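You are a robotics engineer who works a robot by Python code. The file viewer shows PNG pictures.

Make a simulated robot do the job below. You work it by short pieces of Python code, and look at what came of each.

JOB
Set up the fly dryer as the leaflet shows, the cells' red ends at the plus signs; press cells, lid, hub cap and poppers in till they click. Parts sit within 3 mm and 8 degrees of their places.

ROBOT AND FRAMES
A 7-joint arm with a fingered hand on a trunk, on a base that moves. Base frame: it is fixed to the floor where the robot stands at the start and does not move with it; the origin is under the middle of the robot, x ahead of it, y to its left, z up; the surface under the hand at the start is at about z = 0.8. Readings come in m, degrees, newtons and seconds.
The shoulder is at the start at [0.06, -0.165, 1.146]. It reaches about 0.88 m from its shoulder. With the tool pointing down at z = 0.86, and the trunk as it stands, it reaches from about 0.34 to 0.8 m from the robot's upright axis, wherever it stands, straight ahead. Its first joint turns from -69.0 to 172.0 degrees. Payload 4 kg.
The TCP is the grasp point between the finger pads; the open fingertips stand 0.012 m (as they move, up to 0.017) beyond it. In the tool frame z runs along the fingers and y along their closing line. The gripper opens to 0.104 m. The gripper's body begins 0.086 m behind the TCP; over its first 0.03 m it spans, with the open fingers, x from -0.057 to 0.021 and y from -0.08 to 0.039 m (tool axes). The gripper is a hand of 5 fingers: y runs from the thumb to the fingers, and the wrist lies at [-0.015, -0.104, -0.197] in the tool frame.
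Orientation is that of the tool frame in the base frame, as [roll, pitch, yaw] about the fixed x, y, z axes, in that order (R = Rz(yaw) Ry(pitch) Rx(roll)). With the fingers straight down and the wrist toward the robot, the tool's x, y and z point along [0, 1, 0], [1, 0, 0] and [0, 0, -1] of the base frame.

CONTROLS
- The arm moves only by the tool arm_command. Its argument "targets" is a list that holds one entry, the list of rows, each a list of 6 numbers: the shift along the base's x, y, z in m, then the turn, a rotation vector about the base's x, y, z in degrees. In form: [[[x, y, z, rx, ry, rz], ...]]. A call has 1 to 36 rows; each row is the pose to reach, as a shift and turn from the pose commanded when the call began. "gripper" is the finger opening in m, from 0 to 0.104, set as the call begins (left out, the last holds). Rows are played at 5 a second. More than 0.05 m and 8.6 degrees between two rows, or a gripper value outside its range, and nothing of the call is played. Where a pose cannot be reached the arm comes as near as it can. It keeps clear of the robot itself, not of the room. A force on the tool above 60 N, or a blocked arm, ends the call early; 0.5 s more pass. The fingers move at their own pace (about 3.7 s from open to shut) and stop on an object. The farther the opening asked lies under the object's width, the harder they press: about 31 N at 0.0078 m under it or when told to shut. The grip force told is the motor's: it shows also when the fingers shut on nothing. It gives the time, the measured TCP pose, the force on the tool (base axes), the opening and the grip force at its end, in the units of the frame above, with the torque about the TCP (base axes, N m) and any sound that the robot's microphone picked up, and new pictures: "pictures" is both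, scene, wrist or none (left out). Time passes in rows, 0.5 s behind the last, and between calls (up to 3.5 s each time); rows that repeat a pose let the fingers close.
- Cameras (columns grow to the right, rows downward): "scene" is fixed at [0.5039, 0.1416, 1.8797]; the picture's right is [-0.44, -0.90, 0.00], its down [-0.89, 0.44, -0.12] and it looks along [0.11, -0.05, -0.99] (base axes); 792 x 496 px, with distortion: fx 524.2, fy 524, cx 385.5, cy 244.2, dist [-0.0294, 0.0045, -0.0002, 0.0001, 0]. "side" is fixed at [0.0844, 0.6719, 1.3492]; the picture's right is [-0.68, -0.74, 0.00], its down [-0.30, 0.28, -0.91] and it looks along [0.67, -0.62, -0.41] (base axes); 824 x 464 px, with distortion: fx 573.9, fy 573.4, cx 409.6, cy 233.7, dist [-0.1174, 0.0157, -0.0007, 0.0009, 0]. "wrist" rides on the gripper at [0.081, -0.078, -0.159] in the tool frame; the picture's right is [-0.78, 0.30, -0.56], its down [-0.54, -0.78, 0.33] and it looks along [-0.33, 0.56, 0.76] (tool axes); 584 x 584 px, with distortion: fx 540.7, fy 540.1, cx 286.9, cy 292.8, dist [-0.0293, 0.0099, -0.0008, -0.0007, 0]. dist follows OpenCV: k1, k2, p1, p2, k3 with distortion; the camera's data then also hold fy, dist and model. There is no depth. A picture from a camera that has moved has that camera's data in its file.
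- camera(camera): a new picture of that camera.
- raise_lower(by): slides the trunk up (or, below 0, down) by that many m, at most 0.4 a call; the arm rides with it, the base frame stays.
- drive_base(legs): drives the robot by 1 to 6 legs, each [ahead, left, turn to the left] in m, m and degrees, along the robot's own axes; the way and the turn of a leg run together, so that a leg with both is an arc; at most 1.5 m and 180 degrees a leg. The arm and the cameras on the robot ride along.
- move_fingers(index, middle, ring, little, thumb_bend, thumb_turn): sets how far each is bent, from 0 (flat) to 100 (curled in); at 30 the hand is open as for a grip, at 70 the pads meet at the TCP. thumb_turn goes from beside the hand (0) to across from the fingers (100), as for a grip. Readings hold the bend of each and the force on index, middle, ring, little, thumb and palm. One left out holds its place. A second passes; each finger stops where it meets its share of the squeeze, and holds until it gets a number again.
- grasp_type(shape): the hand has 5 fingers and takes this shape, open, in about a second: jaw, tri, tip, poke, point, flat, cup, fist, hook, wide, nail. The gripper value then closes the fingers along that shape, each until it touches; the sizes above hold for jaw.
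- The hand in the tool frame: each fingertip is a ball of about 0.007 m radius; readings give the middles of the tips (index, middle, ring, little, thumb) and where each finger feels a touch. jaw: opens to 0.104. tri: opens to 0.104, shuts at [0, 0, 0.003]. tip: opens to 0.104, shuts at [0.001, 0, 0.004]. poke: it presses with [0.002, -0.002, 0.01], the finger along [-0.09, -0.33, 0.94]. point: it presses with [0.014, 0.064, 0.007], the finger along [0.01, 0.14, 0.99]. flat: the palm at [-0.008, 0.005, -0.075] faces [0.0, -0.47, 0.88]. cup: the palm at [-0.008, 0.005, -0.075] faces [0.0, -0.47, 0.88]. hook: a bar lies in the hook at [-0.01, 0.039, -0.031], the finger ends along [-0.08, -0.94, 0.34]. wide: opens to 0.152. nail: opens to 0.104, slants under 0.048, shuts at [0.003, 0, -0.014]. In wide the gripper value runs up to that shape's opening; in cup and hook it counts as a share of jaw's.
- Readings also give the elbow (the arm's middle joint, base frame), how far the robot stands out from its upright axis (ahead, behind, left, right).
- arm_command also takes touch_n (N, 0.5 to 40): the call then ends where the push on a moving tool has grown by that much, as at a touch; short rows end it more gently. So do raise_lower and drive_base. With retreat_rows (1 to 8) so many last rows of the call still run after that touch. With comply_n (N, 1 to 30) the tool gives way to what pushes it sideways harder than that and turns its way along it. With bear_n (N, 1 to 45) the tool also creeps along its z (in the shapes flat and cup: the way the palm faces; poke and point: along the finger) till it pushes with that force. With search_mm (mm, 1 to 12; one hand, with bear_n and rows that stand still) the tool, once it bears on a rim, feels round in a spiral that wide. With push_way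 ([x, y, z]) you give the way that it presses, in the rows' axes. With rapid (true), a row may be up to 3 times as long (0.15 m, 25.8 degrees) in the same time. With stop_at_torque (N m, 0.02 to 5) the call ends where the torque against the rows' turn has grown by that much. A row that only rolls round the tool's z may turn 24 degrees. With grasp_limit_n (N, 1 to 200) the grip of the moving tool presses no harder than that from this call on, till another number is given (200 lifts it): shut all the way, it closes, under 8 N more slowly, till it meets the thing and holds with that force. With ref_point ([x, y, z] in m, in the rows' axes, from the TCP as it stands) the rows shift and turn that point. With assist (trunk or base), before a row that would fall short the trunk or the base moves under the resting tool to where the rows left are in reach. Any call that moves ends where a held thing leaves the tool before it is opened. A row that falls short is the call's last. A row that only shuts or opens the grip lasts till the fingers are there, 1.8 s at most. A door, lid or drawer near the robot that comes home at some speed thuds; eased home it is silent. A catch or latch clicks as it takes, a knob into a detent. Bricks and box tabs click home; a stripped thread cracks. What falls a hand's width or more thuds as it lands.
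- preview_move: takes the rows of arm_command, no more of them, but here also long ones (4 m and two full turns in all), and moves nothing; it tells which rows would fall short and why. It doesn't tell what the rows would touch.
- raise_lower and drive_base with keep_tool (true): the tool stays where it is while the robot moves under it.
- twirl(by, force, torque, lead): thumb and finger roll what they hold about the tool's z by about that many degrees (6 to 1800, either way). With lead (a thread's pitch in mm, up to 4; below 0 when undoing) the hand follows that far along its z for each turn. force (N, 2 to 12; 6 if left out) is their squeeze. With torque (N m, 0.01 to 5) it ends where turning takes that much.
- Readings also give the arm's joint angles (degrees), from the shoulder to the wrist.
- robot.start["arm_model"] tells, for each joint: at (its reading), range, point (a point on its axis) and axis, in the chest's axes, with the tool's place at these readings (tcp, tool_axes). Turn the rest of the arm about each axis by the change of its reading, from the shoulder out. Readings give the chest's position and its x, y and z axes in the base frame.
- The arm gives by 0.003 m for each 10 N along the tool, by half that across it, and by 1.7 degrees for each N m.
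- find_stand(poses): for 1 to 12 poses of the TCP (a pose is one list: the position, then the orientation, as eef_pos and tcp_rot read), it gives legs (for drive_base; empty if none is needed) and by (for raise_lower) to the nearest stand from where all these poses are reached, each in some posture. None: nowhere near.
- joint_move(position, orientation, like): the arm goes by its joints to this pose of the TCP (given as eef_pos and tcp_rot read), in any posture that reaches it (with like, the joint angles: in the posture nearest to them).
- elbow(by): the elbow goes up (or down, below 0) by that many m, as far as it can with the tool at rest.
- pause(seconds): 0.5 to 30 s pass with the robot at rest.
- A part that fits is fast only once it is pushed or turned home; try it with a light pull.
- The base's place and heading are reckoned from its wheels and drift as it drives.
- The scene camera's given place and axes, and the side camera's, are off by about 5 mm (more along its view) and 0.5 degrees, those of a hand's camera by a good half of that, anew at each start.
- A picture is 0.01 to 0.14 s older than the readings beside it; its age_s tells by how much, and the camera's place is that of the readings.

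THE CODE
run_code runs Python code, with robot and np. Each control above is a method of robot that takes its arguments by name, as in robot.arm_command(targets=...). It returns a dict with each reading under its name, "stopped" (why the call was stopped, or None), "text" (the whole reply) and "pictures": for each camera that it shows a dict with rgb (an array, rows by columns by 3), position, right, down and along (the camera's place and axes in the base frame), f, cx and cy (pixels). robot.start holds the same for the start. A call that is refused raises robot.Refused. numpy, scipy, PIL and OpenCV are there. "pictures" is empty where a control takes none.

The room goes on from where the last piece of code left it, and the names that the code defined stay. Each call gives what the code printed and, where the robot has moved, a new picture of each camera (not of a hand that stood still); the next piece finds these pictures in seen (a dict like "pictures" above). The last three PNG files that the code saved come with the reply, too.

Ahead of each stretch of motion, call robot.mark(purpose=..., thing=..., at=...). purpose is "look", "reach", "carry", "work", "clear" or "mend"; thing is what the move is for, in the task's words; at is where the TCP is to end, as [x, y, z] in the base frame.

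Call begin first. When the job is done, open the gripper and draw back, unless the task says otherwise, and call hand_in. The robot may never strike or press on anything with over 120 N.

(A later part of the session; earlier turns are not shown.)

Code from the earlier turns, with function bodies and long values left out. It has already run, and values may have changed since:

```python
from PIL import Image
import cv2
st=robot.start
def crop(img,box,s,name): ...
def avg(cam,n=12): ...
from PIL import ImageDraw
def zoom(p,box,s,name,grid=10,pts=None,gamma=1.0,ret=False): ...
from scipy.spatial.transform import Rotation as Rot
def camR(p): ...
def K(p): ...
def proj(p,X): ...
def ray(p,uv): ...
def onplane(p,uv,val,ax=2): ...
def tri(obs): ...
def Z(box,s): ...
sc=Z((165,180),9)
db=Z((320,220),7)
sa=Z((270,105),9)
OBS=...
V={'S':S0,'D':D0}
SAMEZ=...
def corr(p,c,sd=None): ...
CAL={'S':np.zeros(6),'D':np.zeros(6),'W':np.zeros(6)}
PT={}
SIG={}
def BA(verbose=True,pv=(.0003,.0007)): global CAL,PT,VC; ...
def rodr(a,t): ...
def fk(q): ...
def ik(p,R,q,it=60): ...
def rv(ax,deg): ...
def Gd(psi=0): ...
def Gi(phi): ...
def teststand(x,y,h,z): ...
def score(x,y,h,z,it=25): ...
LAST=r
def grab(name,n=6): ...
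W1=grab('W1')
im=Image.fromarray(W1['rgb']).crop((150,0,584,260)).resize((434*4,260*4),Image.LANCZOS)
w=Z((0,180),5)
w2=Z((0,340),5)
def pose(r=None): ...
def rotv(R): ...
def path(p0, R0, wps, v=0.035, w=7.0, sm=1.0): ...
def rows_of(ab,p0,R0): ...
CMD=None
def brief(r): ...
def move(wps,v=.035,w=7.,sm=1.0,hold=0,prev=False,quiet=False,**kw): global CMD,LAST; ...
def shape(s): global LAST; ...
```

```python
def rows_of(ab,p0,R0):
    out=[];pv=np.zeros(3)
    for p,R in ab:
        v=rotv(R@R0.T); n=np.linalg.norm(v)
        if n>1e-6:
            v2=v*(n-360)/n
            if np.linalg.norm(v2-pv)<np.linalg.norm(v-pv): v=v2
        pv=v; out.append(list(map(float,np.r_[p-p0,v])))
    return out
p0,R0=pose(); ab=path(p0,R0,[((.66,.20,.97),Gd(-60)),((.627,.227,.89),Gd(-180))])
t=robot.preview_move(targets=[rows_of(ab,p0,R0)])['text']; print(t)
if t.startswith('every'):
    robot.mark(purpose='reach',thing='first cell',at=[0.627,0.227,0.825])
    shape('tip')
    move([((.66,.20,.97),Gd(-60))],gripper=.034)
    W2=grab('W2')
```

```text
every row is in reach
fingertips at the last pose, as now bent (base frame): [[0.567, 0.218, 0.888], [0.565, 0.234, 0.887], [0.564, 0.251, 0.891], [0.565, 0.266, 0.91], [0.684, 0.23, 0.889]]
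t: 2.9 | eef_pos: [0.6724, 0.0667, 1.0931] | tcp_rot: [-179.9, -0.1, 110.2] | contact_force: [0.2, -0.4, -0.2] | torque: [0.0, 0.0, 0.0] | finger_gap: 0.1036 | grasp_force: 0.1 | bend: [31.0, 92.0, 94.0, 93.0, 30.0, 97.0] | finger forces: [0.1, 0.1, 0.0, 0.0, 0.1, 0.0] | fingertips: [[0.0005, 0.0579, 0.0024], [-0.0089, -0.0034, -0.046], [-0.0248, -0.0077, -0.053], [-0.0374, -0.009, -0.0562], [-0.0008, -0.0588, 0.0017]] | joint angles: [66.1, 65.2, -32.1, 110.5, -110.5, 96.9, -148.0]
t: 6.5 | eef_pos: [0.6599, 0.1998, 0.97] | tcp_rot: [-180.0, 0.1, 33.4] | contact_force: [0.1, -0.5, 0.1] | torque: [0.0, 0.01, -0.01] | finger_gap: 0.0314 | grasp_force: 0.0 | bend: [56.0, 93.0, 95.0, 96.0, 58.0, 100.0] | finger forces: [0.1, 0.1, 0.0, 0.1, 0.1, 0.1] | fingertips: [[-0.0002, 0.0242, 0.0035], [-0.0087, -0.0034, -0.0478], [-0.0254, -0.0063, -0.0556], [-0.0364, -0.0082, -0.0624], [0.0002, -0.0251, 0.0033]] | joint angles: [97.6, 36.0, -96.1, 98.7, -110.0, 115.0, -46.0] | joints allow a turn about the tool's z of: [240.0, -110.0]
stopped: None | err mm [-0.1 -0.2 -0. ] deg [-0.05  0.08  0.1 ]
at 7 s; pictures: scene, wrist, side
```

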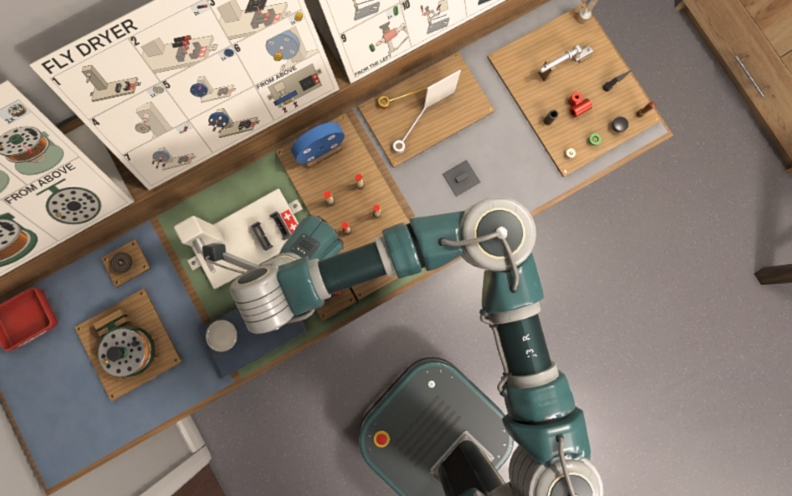

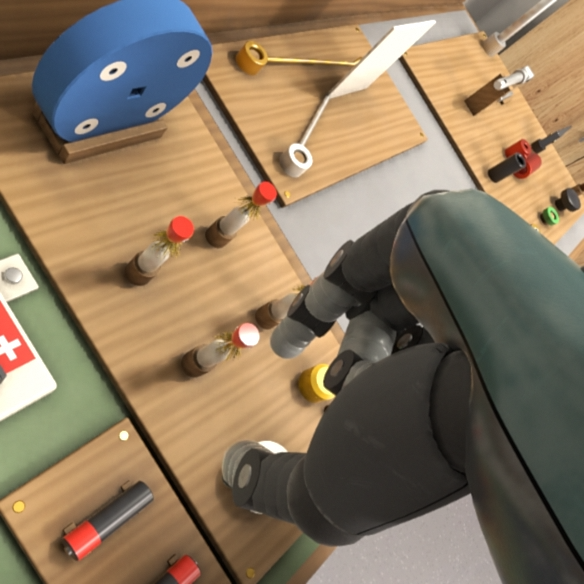

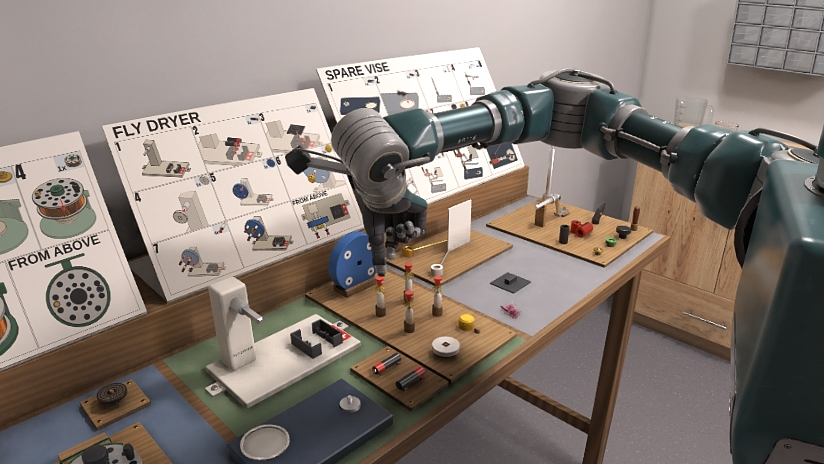

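```python
move([((.627,.227,.885),Gd(-180))])
W3=grab('W3')
def cam(name): 
    return VC[name] if name in VC else corr(V[name],CAL['W'])
def blob(img,uv,rad,f):
    # centroid of the blob (half-way threshold on feature f) nearest to uv
    from scipy import ndimage as ni
    u,v=int(round(uv[0])),int(round(uv[1])); R=int(rad*2+5); x0,y0=max(0,u-R),max(0,v-R)
    sub=img[y0:v+R+1,x0:u+R+1].astype(np.float32); s=4
    F=cv2.resize(f(sub).astype(np.float32),None,fx=s,fy=s,interpolation=cv2.INTER_CUBIC)
    yy,xx=np.mgrid[:F.shape[0],:F.shape[1]]; U=x0+(xx+.5)/s-.5; Vv=y0+(yy+.5)/s-.5; d=np.hypot(U-uv[0],Vv-uv[1])
    hi=np.percentile(F[d<rad+2],88); lo=np.median(F[d>rad*1.5+2]); M=ni.binary_fill_holes(F>(hi+lo)/2)
    L,n=ni.label(M); k=max(range(1,n+1),key=lambda k:((L==k)&(d<rad+2)).sum()); m=L==k
    return np.array([U[m].mean(),Vv[m].mean()])
def fdiff(s): return np.linalg.norm(s-np.median(s.reshape(-1,3),0),axis=2)
def sheet(vn,names=None,fn='a.png',h=16,s=8,auto=False):
    C=cam(vn); img=C['rgb']; ims=[]; info={}
    for k in (names or PT):
        if (PT[k]-C['position'])@C['along']<.05: continue
        uv=proj(C,PT[k])[0]
        if not(2<uv[0]<582 and 2<uv[1]<582): continue
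        b=[int(uv[0])-h,int(uv[1])-h,int(uv[0])+h,int(uv[1])+h]
        im=zoom(C,b,s,None,grid=0,pts=[uv],ret=True); ImageDraw.Draw(im).text((4,4),k,fill=(255,0,255),font_size=18); ims.append(im); info[k]=(b,len(ims)-1)
    nc=5; W=2*h*s; sh=Image.new('RGB',(nc*W,W*((len(ims)+nc-1)//nc)))
    for i,im in enumerate(ims): sh.paste(im,((i%nc)*W,(i//nc)*W))
    sh.save(fn)
    def add(**kw):
        for k,(x,y) in kw.items():
            b,i=info[k]; x-=(i%nc)*W; y-=(i//nc)*W; assert 0<x<W and 0<y<W,k
            OBS[k][vn]=Z(b,s)(x,y)
    return add
add2=sheet('W2',fn='a.png'); add3=sheet('W3',fn='b.png')
```

```text
t: 11.0 | eef_pos: [0.6252, 0.2285, 0.8865] | tcp_rot: [179.8, 0.0, -86.6] | contact_force: [0.2, 0.1, 0.1] | torque: [0.02, 0.0, -0.01] | finger_gap: 0.0314 | grasp_force: 0.0 | bend: [56.0, 93.0, 95.0, 96.0, 58.0, 100.0] | finger forces: [0.1, 0.0, 0.0, 0.1, 0.0, 0.0] | fingertips: [[-0.0002, 0.0242, 0.0035], [-0.0087, -0.0034, -0.0478], [-0.0254, -0.0063, -0.0556], [-0.0364, -0.0082, -0.0624], [0.0002, -0.0251, 0.0033]] | joint angles: [97.6, 27.9, -116.3, 66.1, -45.9, 96.8, 48.4] | joints allow a turn about the tool's z of: [110.0, -230.0]
stopped: None | err mm [-1.8  1.5  1.5] deg [-0.01  0.2   0.1 ]
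at 11 s; pictures: scene, wrist, side, a.png, b.png
```

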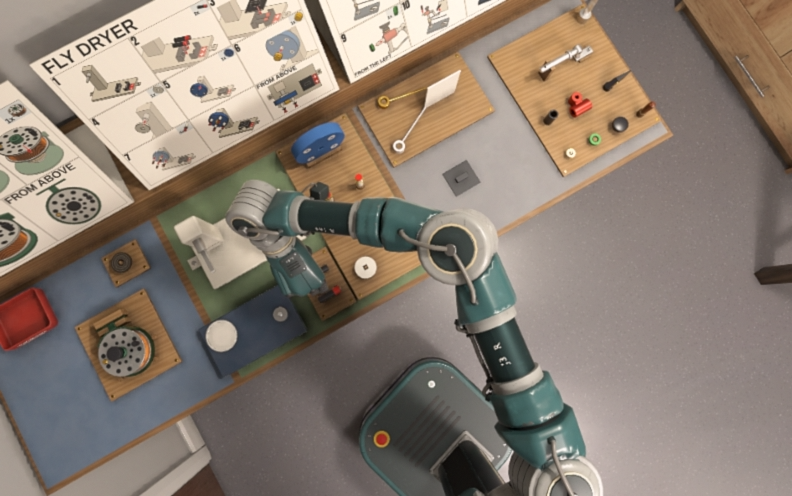

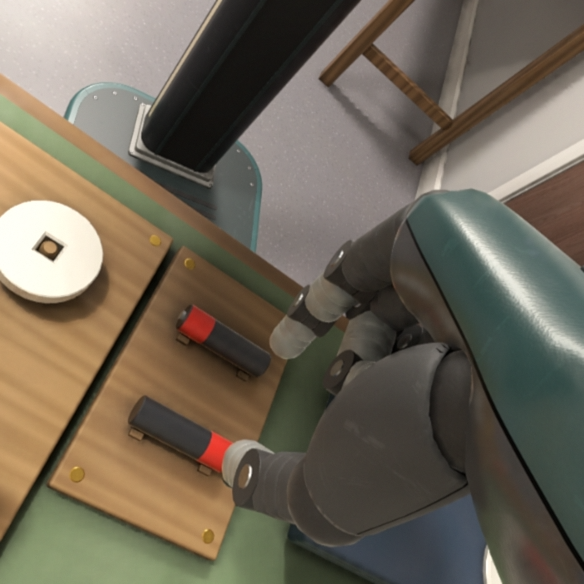

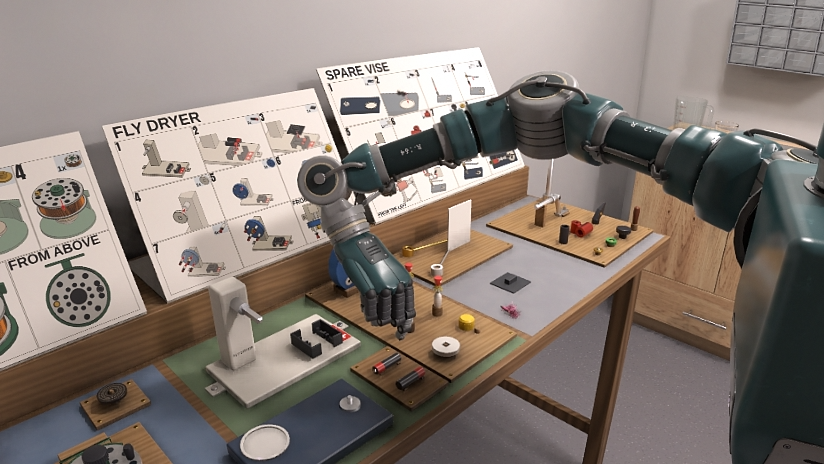

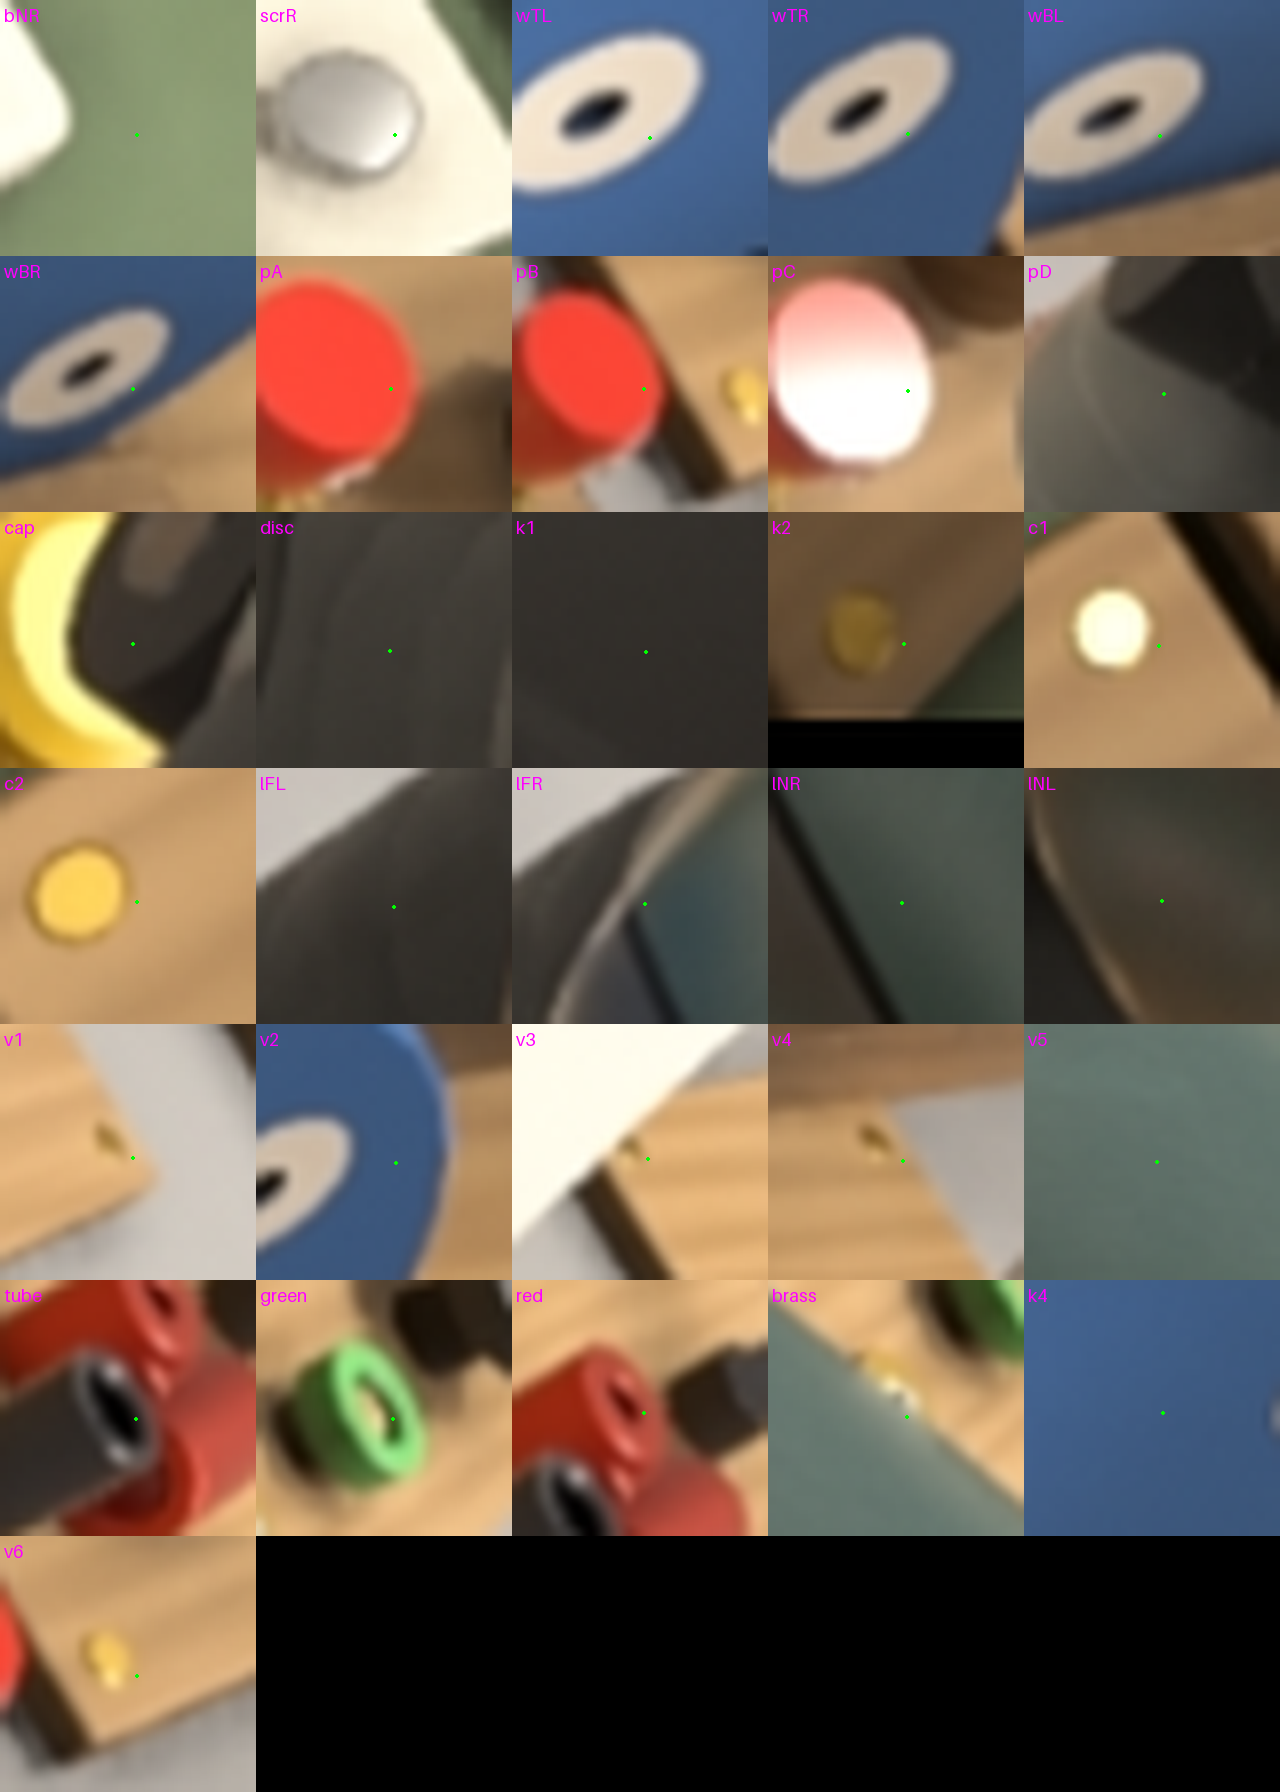

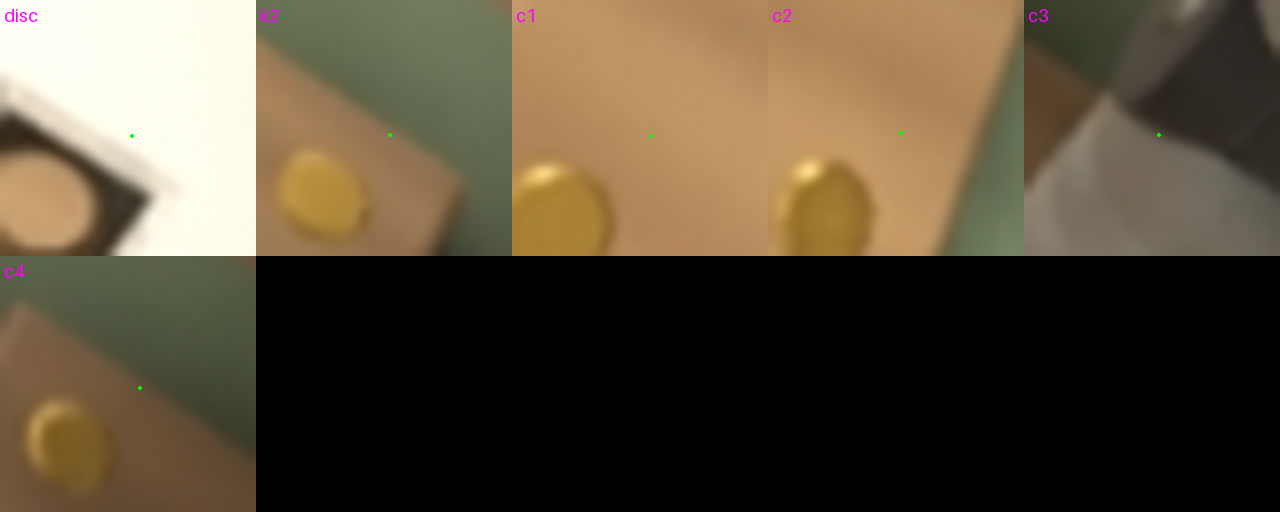

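```python
add2(scrR=(349,115),wTL=(594,113),wTR=(859,110),wBL=(1110,116),wBR=(88,370),pA=(329,365),pB=(592,365),pC=(853,371),k2=(862,632),c1=(1112,628),c2=(78,894),v1=(109,1140),v4=(874,1140),tube=(114,1409),green=(376,1409),red=(623,1402),v6=(108,1658))
add3(k2=(322,195),c1=(552,221),c2=(826,213),c4=(68,444))
BA(verbose=['k1','k2','shaft','pA','pB','pC','pD','wTL','wTR','wBL','wBR','cap','plusF','c1','c2','c3','c4','disc','tube'])
# nominal camera-in-tool transform
p,R=pose(V['W1']['r']); CT_R=R.T@camR(V['W1']); CT_p=R.T@(V['W1']['position']-p); print(CT_p)
p,R=pose(st); print(R.T@(V['W0']['position']-p), rotv(CT_R.T@R.T@camR(V['W0'])))
for n in ['W2','W3']:
    p,R=pose(V[n]['r']); print(R.T@(V[n]['position']-p), rotv(CT_R.T@R.T@camR(V[n])))
print(robot.camera(camera='wrist').keys())
zoom(W3,(100,290,320,510),6,'a.png',grid=20)
zoom(W3,(0,190,120,310),9,'b.png')
zoom(W2,(40,464,220,584),8,'c.png')
```

```text
cost 26.0341978039756 n 143
S [0.7543 1.1074 2.1841] [0.0741 0.282  0.1583] sd [2.2031 2.4991 3.2785] [0.1362 0.1183 0.1578]
D [-3.2061  0.916  -3.3994] [ 0.0817 -0.265   0.1127] sd [2.1822 2.4525 2.5885] [0.0631 0.1454 0.0933]
W [ 2.1069 -0.6801  2.9669] [-0.198  -0.2926 -0.0763] sd [1.513  0.9941 1.9627] [0.1184 0.0849 0.134 ]
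stands [0] [ 0.0019 -0.0027  0.0009]
shaft [0.7044 0.3871 0.9275] [1.2 0.9 2.9] {'S': [-0.3, -0.1], 'D': [0.2, 0.1]}
wTL [0.8439 0.1369 0.8912] [0.7 0.6 2.8] {'S': [0.0, -0.1], 'D': [-0.0, -0.1], 'W1': [-0.3, 0.1], 'W2': [-0.1, -0.0]}
wTR [0.847  0.083  0.8912] [0.7 0.7 2.8] {'S': [0.0, -0.1], 'D': [-0.0, -0.1], 'W1': [-0.2, 0.1], 'W2': [-0.0, 0.0]}
wBL [0.8439 0.1368 0.8372] [0.7 0.6 2.8] {'S': [0.0, -0.0], 'D': [-0.1, -0.0], 'W1': [-0.1, 0.2], 'W2': [-0.0, -0.1]}
wBR [0.847  0.0828 0.8372] [0.7 0.7 2.8] {'S': [-0.1, 0.0], 'D': [-0.0, -0.0], 'W1': [-0.0, 0.3], 'W2': [-0.0, -0.1]}
pA [0.7505 0.1395 0.8822] [0.4 0.4 2.7] {'S': [-0.0, 0.0], 'D': [-0.0, 0.1], 'W1': [0.2, -0.5], 'W2': [0.4, 0.1]}
pB [0.7546 0.0696 0.8823] [0.5 0.5 2.7] {'S': [0.1, -0.1], 'D': [-0.2, 0.1], 'W1': [0.1, -0.3], 'W2': [0.4, 0.2]}
pC [0.6807 0.1354 0.8823] [0.3 0.4 2.7] {'S': [-0.0, 0.1], 'D': [0.1, 0.0], 'W1': [0.2, -0.2], 'W2': [0.1, 0.0]}
pD [0.6845 0.0658 0.8823] [0.5 0.5 2.7] {'S': [0.0, -0.1], 'D': [0.1, 0.3], 'W1': [0.1, -0.1]}
cap [0.6236 0.0574 0.8265] [0.5 0.5 2.9] {'S': [-0.5, 0.1], 'D': [0.0, 0.0], 'W1': [0.3, 0.5]}
disc [0.5957 0.1355 0.824 ] [0.6 0.6 2.9] {'S': [0.0, 0.0], 'D': [-0.0, -0.0]}
k1 [0.5605 0.0161 0.8082] [0.8 0.7 2.8] {'S': [-0.0, 0.2], 'D': [-0.0, -0.3]}
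k2 [0.5513 0.17   0.8083] [0.5 0.4 2.8] {'S': [-0.1, 0.1], 'D': [-0.1, -0.1], 'W2': [-0.5, 0.1], 'W3': [-0.3, -0.4]}
c1 [0.6642 0.1973 0.8083] [0.3 0.3 2.8] {'S': [0.3, 0.1], 'D': [-0.0, -0.2], 'W2': [-0.1, 0.1], 'W3': [0.0, 0.1]}
c2 [0.6607 0.2615 0.8084] [0.4 0.4 2.8] {'S': [0.1, -0.0], 'D': [0.1, 0.3], 'W2': [0.0, -0.4], 'W3': [0.2, 0.1]}
c3 [0.5467 0.255  0.8083] [0.6 0.6 2.8] {'S': [0.2, -0.0], 'D': [-0.1, 0.1]}
c4 [0.5504 0.1911 0.8083] [0.5 0.4 2.8] {'S': [-0.1, -0.1], 'D': [0.1, -0.0], 'W3': [0.1, -0.0]}
tube [ 0.7041 -0.35    0.8479] [1.5 1.7 2.9] {'S': [-0.0, 0.2], 'D': [-0.0, 0.1], 'W0': [0.2, 0.0], 'W2': [0.0, -0.4]}
plusF [0.7629 0.2332 0.8141] [1.1 0.8 4.1] {'S': [-0.0, 0.0], 'W1': [0.0, 0.0]}
[ 0.0809 -0.0784 -0.1615]
[ 0.0818 -0.0798 -0.1609] [0.0222 0.1201 0.0788]
[ 0.0798 -0.0787 -0.1613] [0.1056 0.0475 0.0343]
[ 0.0809 -0.0777 -0.1591] [0.0677 0.0934 0.1071]
dict_keys(['stopped', 'text', 'taken', 'pictures'])
at 11 s; pictures: a.png, b.png, c.png
```

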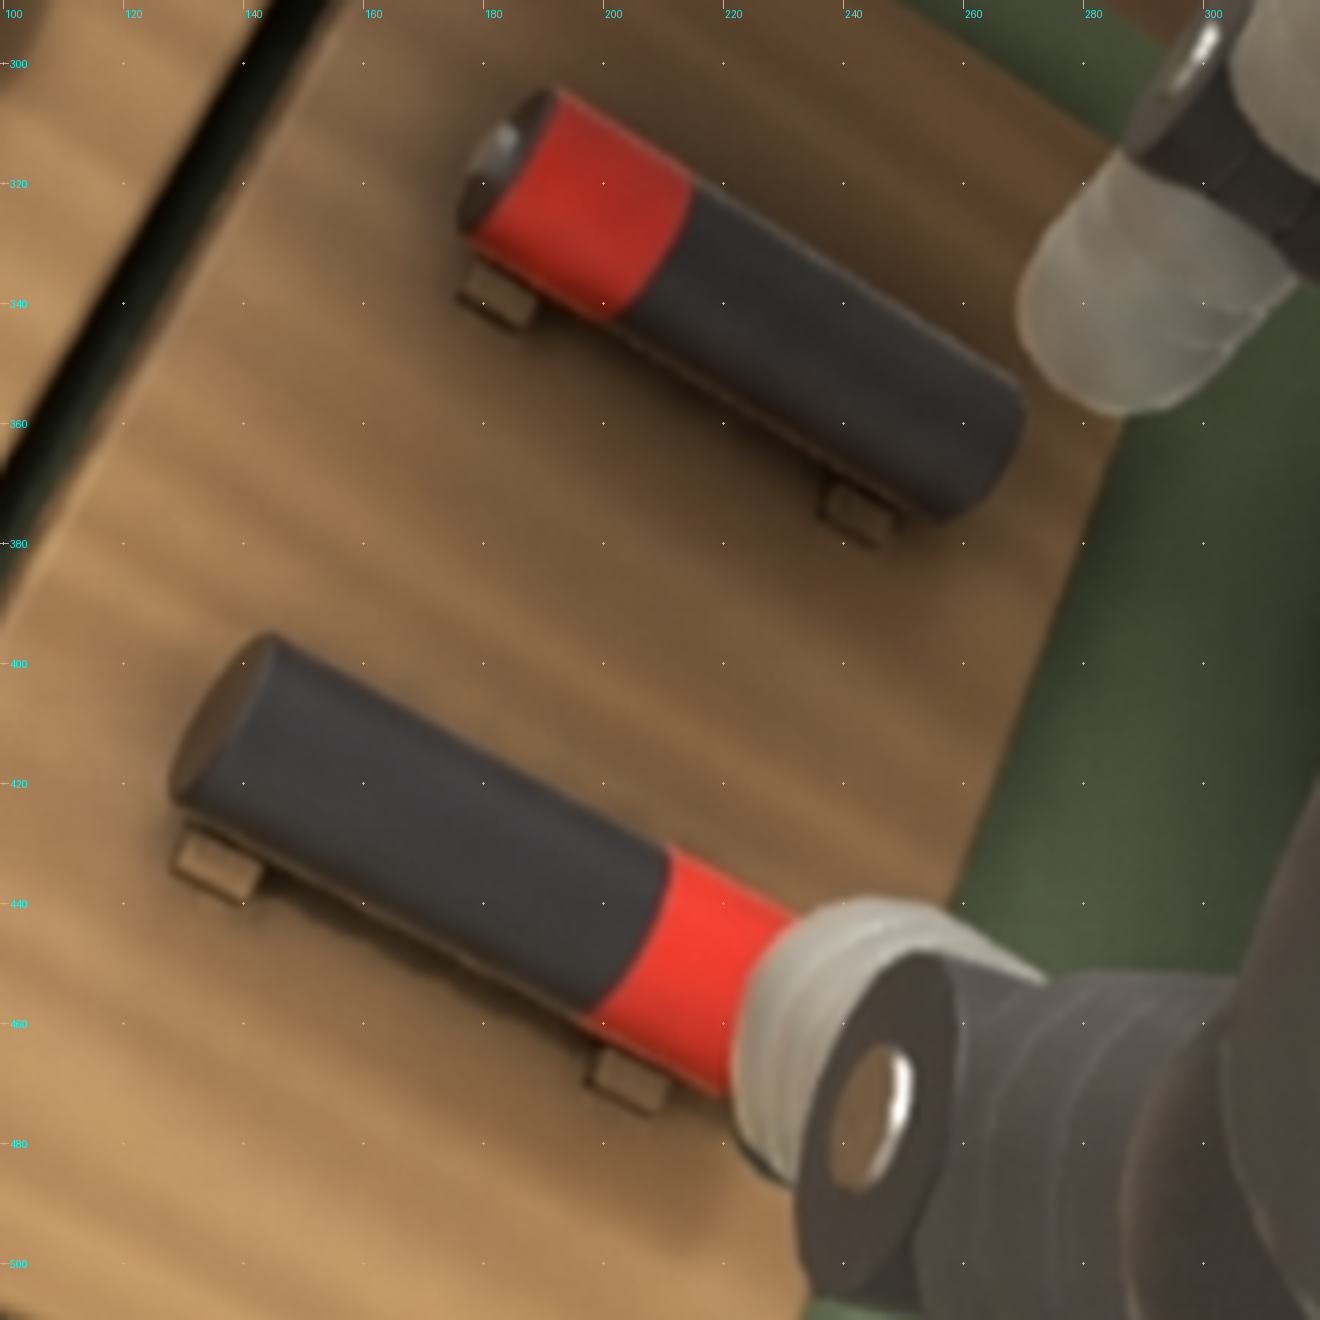

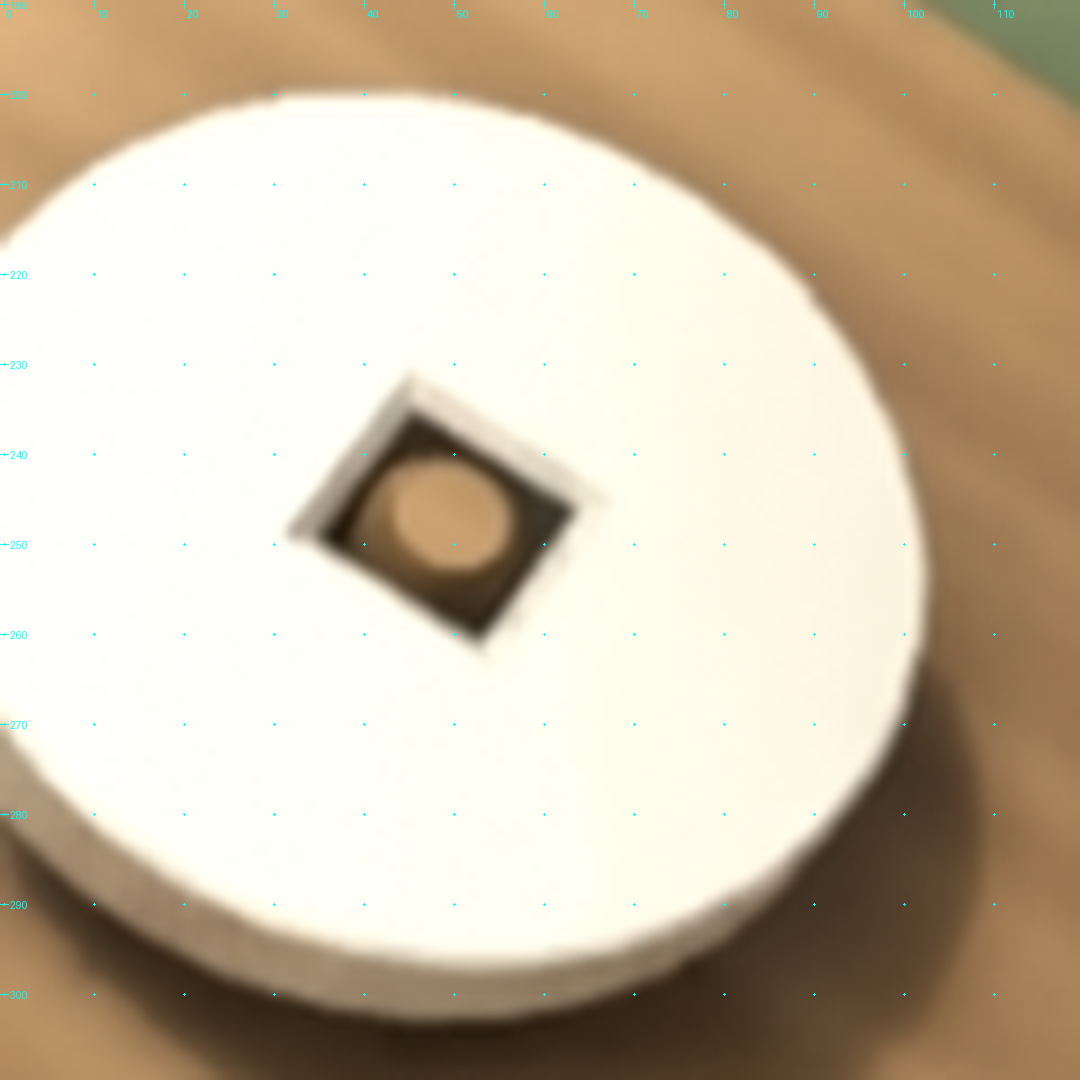

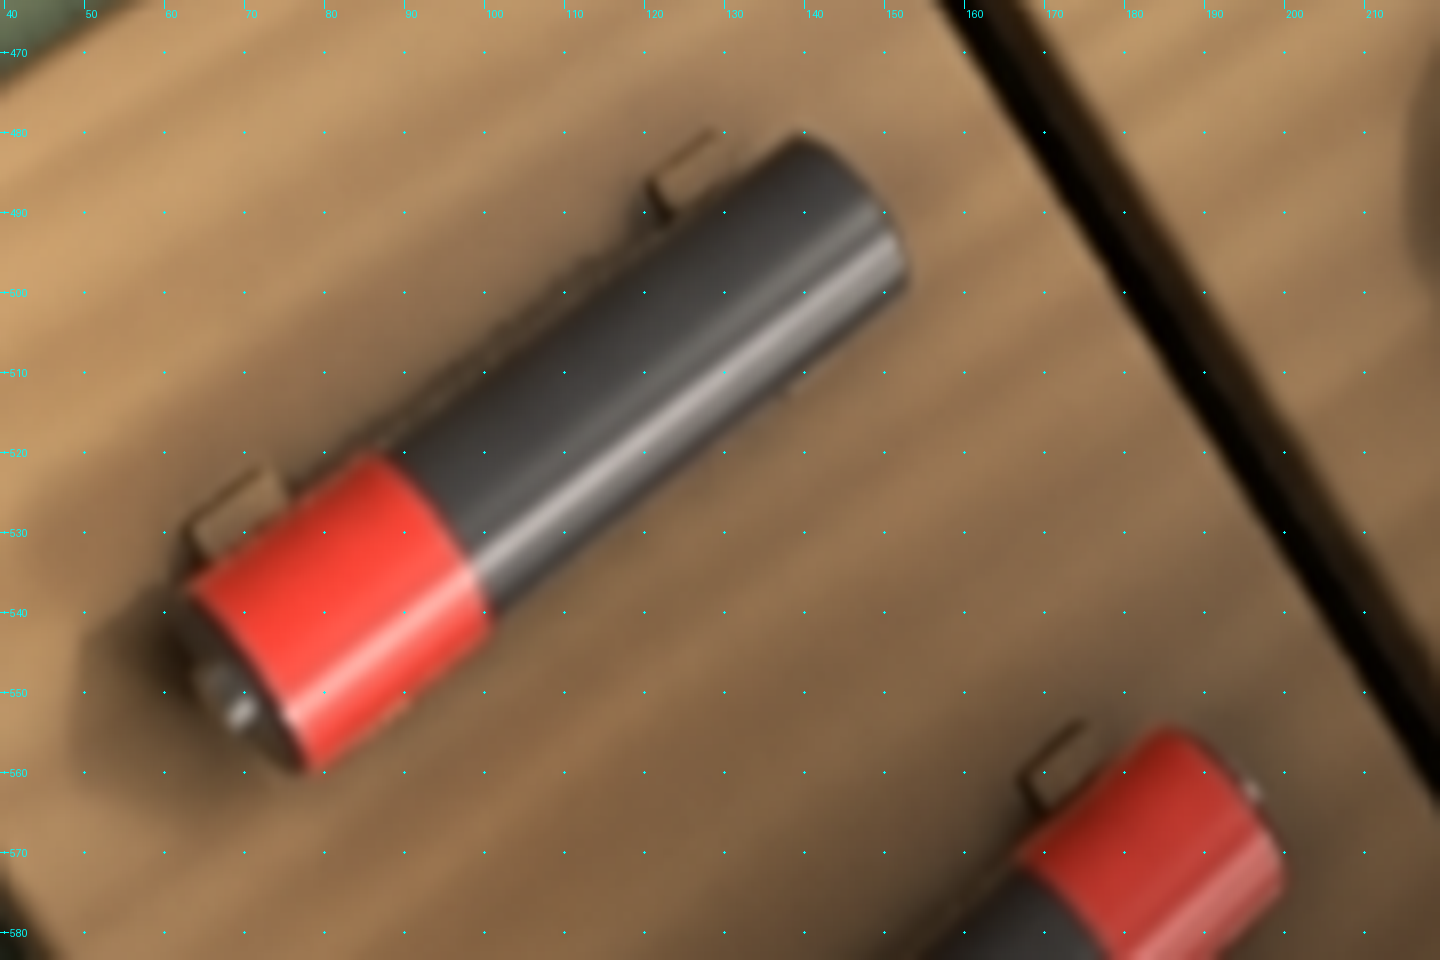

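```python
import re,ast
def cmdpos():
    # commanded TCP, read from previews (nothing moves)
    ft=np.array(LAST['fingertips']); R=(CMD or pose())[1]; o=[]
    for d in np.linspace(0,.0008,5):
        t=robot.preview_move(targets=[[[d,d,d,0,0,0]]])['text']; F=np.array(ast.literal_eval(t.split('(base frame): ')[1].split('\n')[0]))
        o.append(F-d)
    F=np.mean(o,0); Rk=Rot.align_vectors(F-F.mean(0),ft-ft.mean(0))[0].as_matrix()
    return (F-ft@R.T).mean(0),rotv(Rk@R.T)
print('cmd',cmdpos(),CMD[0])
for i in range(3): print(robot.camera(camera='wrist')['pictures']['wrist']['position'])
print(seen['wrist']['position'],W3['position'])
def circle(c,ax,r,n=40):
    ax=np.array(ax,float);ax/=np.linalg.norm(ax); a=np.cross(ax,[.3,.5,.81]);a/=np.linalg.norm(a);b=np.cross(ax,a); t=np.linspace(0,2*np.pi,n,endpoint=False)
    return np.array(c)+r*(np.outer(np.cos(t),a)+np.outer(np.sin(t),b))
def tips_pts(C,r):
    p,R=pose(r); out=[]
    for f in np.array(r['fingertips']):
        c=p+R@f; out.append(proj(C,circle(c,c-C['position'],.007)))
    return np.vstack(out)
a=Z((100,290),6); c=Z((40,464),8)
OBS['disc']['W3']=Z((0,190),9)(447,516)
OBS['cf_blk']={'W3':a(222,718),'W2':c(853,210)}; OBS['cf_mid']={'W3':a(630,930),'W2':c(432,542)}
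OBS['cf_red']={'W2':c(248,682),'D':db(386,1052)}
OBS['cn_red']={'W3':a(514,162),'W2':c(1222,812)}; OBS['cn_blk']={'W3':a(978,456),'D':db(555,1160)}
SIG.update(cf_blk=2,cf_mid=2,cf_red=2,cn_red=2,cn_blk=2)
BA(verbose=['c1','disc','cf_blk','cf_mid','cf_red','cn_red','cn_blk'],pv=(.0007,.001))
zoom(W3,(200,290,420,510),5,'a.png',grid=20,pts=tips_pts(VC['W3'],W3['r']))
zoom(W1,(160,210,400,584),3,'b.png',grid=20,pts=tips_pts(VC['W1'],W1['r']))
Dn=avg('side',4); zoom(Dn,(350,280,440,370),10,'c.png',pts=tips_pts(VC['D'],W3['r']))
```

```text
cmd (array([0.6252, 0.2273, 0.8861]), array([ 0.2145, -0.2212,  0.0042])) [0.627 0.227 0.885]
[0.7081 0.1524 1.0453]
[0.7081 0.1524 1.0453]
[0.7081 0.1524 1.0453]
[0.7081 0.1524 1.0453] [0.7081 0.1524 1.0453]
cost 26.55885829999988 n 150
S [0.744  0.844  1.6127] [0.057  0.2892 0.1274] sd [2.264  2.5247 3.6599] [0.1378 0.1208 0.1795]
D [-2.9377  0.9782 -3.9757] [ 0.0745 -0.2821  0.0863] sd [2.463  2.49   3.1702] [0.063  0.1641 0.1012]
W [ 1.9945 -0.5563  2.9644] [-0.1716 -0.2932 -0.1035] sd [1.5426 1.0675 1.9895] [0.1271 0.0957 0.1513]
stands [0] [ 0.0018 -0.0031  0.0009]
disc [0.5954 0.1354 0.8239] [0.6 0.6 3. ] {'S': [0.1, 0.0], 'D': [0.1, -0.0], 'W3': [0.0, 0.1]}
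c1 [0.6641 0.1974 0.808 ] [0.5 0.5 3. ] {'S': [0.3, 0.1], 'D': [-0.0, -0.2], 'W2': [-0.0, 0.2], 'W3': [0.0, 0.2]}
cf_blk [0.6317 0.2037 0.8162] [0.7 0.6 3.2] {'W3': [0.1, -0.3], 'W2': [-0.3, -0.3]}
cf_mid [0.6296 0.2383 0.8174] [0.7 0.7 3.2] {'W3': [0.1, -0.4], 'W2': [-0.3, -0.3]}
cf_red [0.6286 0.2514 0.8157] [0.7 0.7 3.1] {'W2': [-0.4, -0.0], 'D': [0.3, -0.1]}
cn_red [0.5815 0.2016 0.8167] [0.9 0.7 3.2] {'W3': [0.1, -0.5], 'W2': [-0.5, -0.3]}
cn_blk [0.5786 0.249  0.8152] [0.8 0.8 3. ] {'W3': [-0.2, -0.6], 'D': [-0.4, 0.0]}
at 11 s; pictures: scene, wrist, side, a.png, b.png, c.png
```

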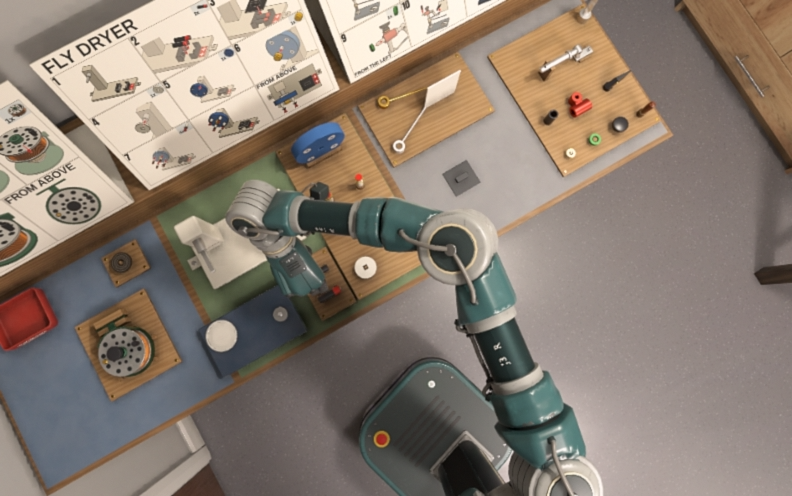

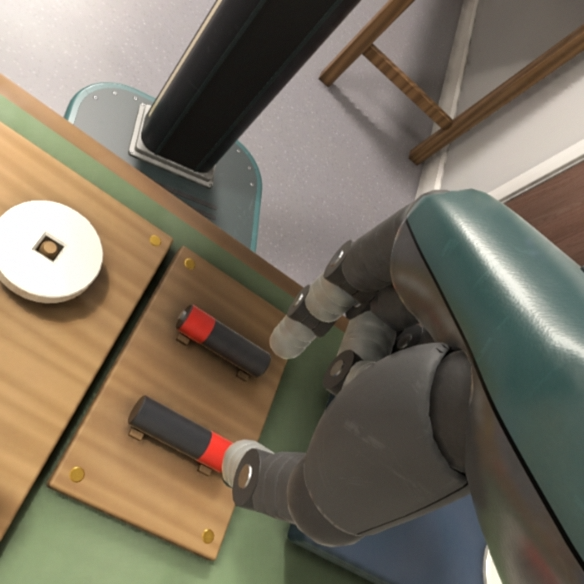

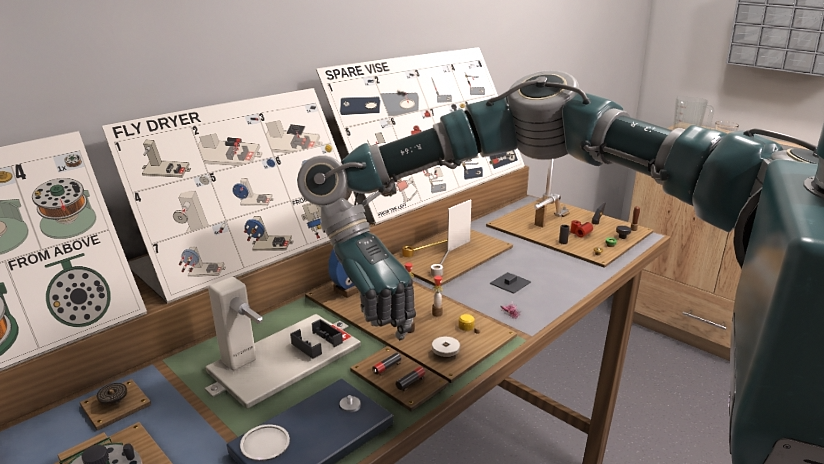

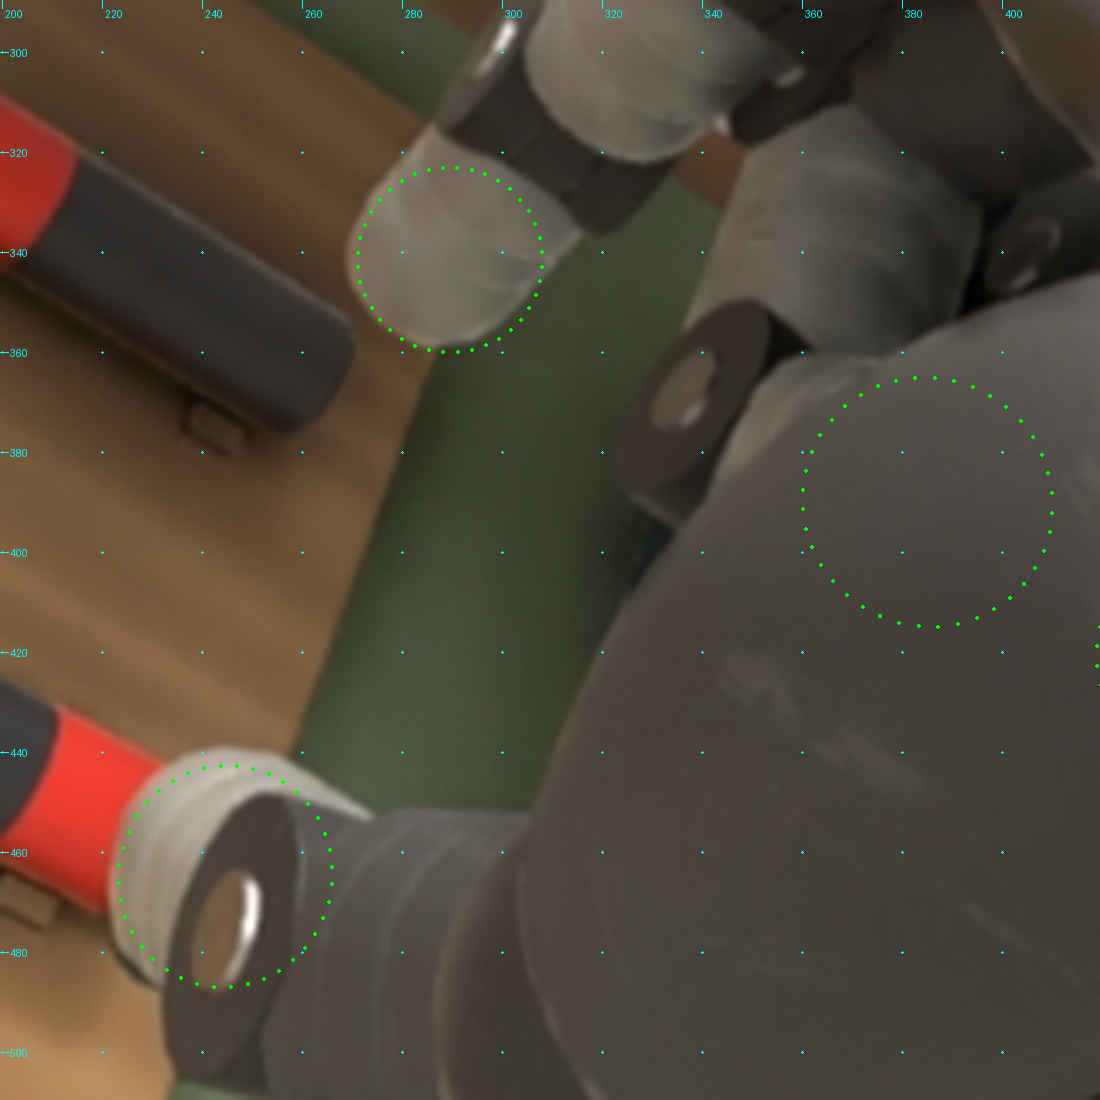

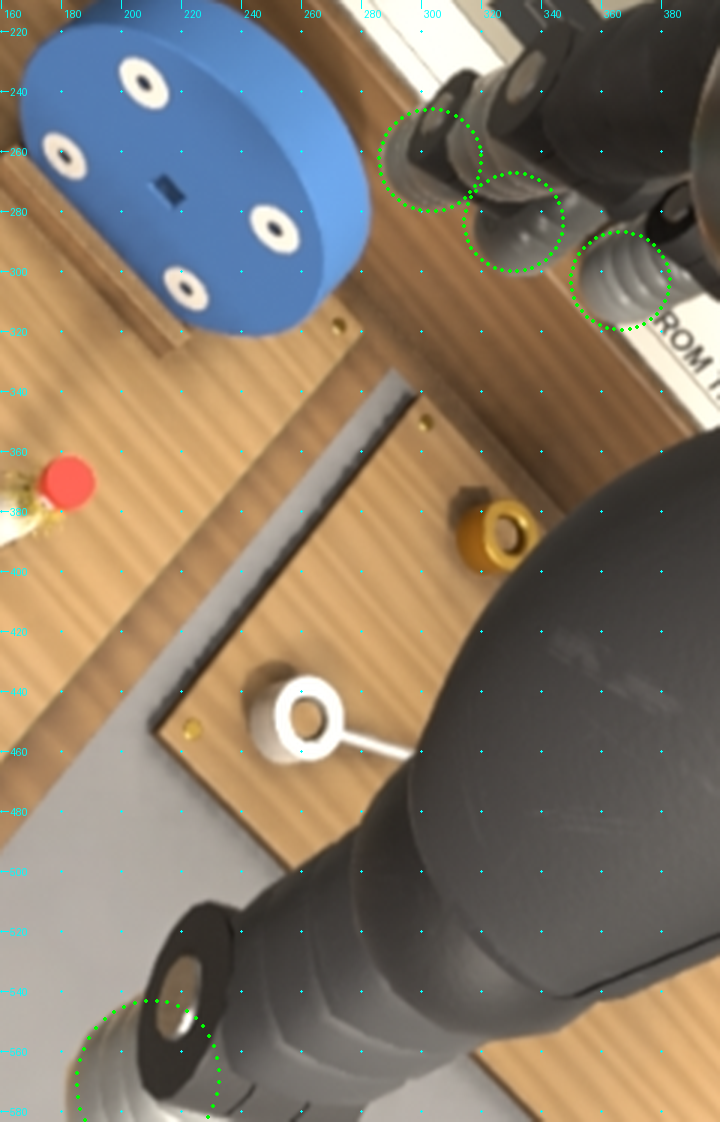

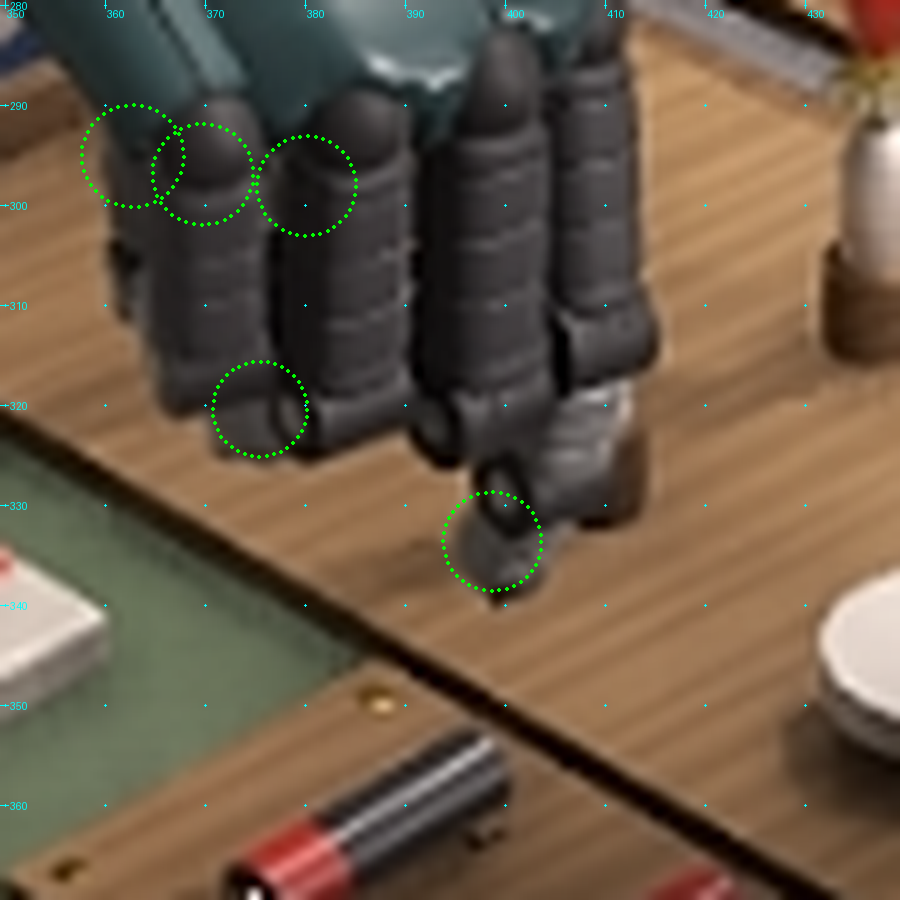

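```python
def sync():
    global CMD
    R=(CMD or pose())[1]; CMD=(cmdpos()[0],R); return CMD[0]
sync()
robot.mark(purpose='reach',thing='first cell',at=[0.630,0.2285,0.821])
move([((.6300,.2285,.835),Gd(-180)),((.6300,.2285,.8212),None,.006)],v=.02,sm=.6)
print(LAST['contact_force'])
if np.linalg.norm(LAST['contact_force'])<3:
    move([(CMD[0],None)],sm=.1,hold=3,gripper=0.0,grasp_limit_n=18)
W4=grab('W4',4)
zoom(W4,(160,280,400,520),5,'a.png',grid=20)
```

```text
t: 12.6 | eef_pos: [0.6308, 0.2287, 0.8211] | tcp_rot: [179.7, 0.0, -86.6] | contact_force: [0.3, 0.8, -0.2] | torque: [-0.01, 0.01, 0.0] | finger_gap: 0.0314 | grasp_force: 0.0 | bend: [56.0, 93.0, 95.0, 96.0, 58.0, 100.0] | finger forces: [0.0, 0.0, 0.0, 0.0, 0.0, 0.0] | fingertips: [[-0.0002, 0.0242, 0.0035], [-0.0087, -0.0034, -0.0478], [-0.0254, -0.0063, -0.0556], [-0.0364, -0.0082, -0.0624], [0.0002, -0.0251, 0.0033]] | joint angles: [90.6, 25.4, -117.0, 60.7, -48.5, 93.1, 44.4] | joints allow a turn about the tool's z of: [110.0, -230.0]
stopped: None | err mm [ 0.8  0.2 -0.1] deg [-0.02  0.3   0.1 ]
[0.3, 0.8, -0.2]
t: 14.9 | eef_pos: [0.6309, 0.2288, 0.8214] | tcp_rot: [179.8, 0.0, -86.6] | contact_force: [0.3, -0.3, 0.1] | mean force: [-0.01, 0.01, 0.16] | torque: [0.01, 0.01, -0.01] | finger_gap: 0.0056 | grasp_force: 18.3 | bend: [67.0, 100.0, 100.0, 100.0, 67.0, 100.0] | finger forces: [17.0, 0.1, 0.0, 0.0, 17.7, 0.0] | fingertips: [[0.001, 0.0098, 0.0039], [-0.008, -0.0033, -0.0563], [-0.0255, -0.0063, -0.065], [-0.0373, -0.0054, -0.0698], [0.0, -0.0117, 0.0026]] | touch: [[0.0007, 0.0053, 0.0057], -, -, -, [-0.0002, -0.0076, 0.0037]] | joint angles: [90.6, 25.4, -117.0, 60.8, -48.5, 93.1, 44.4] | joints allow a turn about the tool's z of: [110.0, -230.0]
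stopped: None | err mm [0.9 0.3 0.2] deg [-0.01  0.2   0.1 ]
at 15 s; pictures: scene, wrist, side, a.png
```

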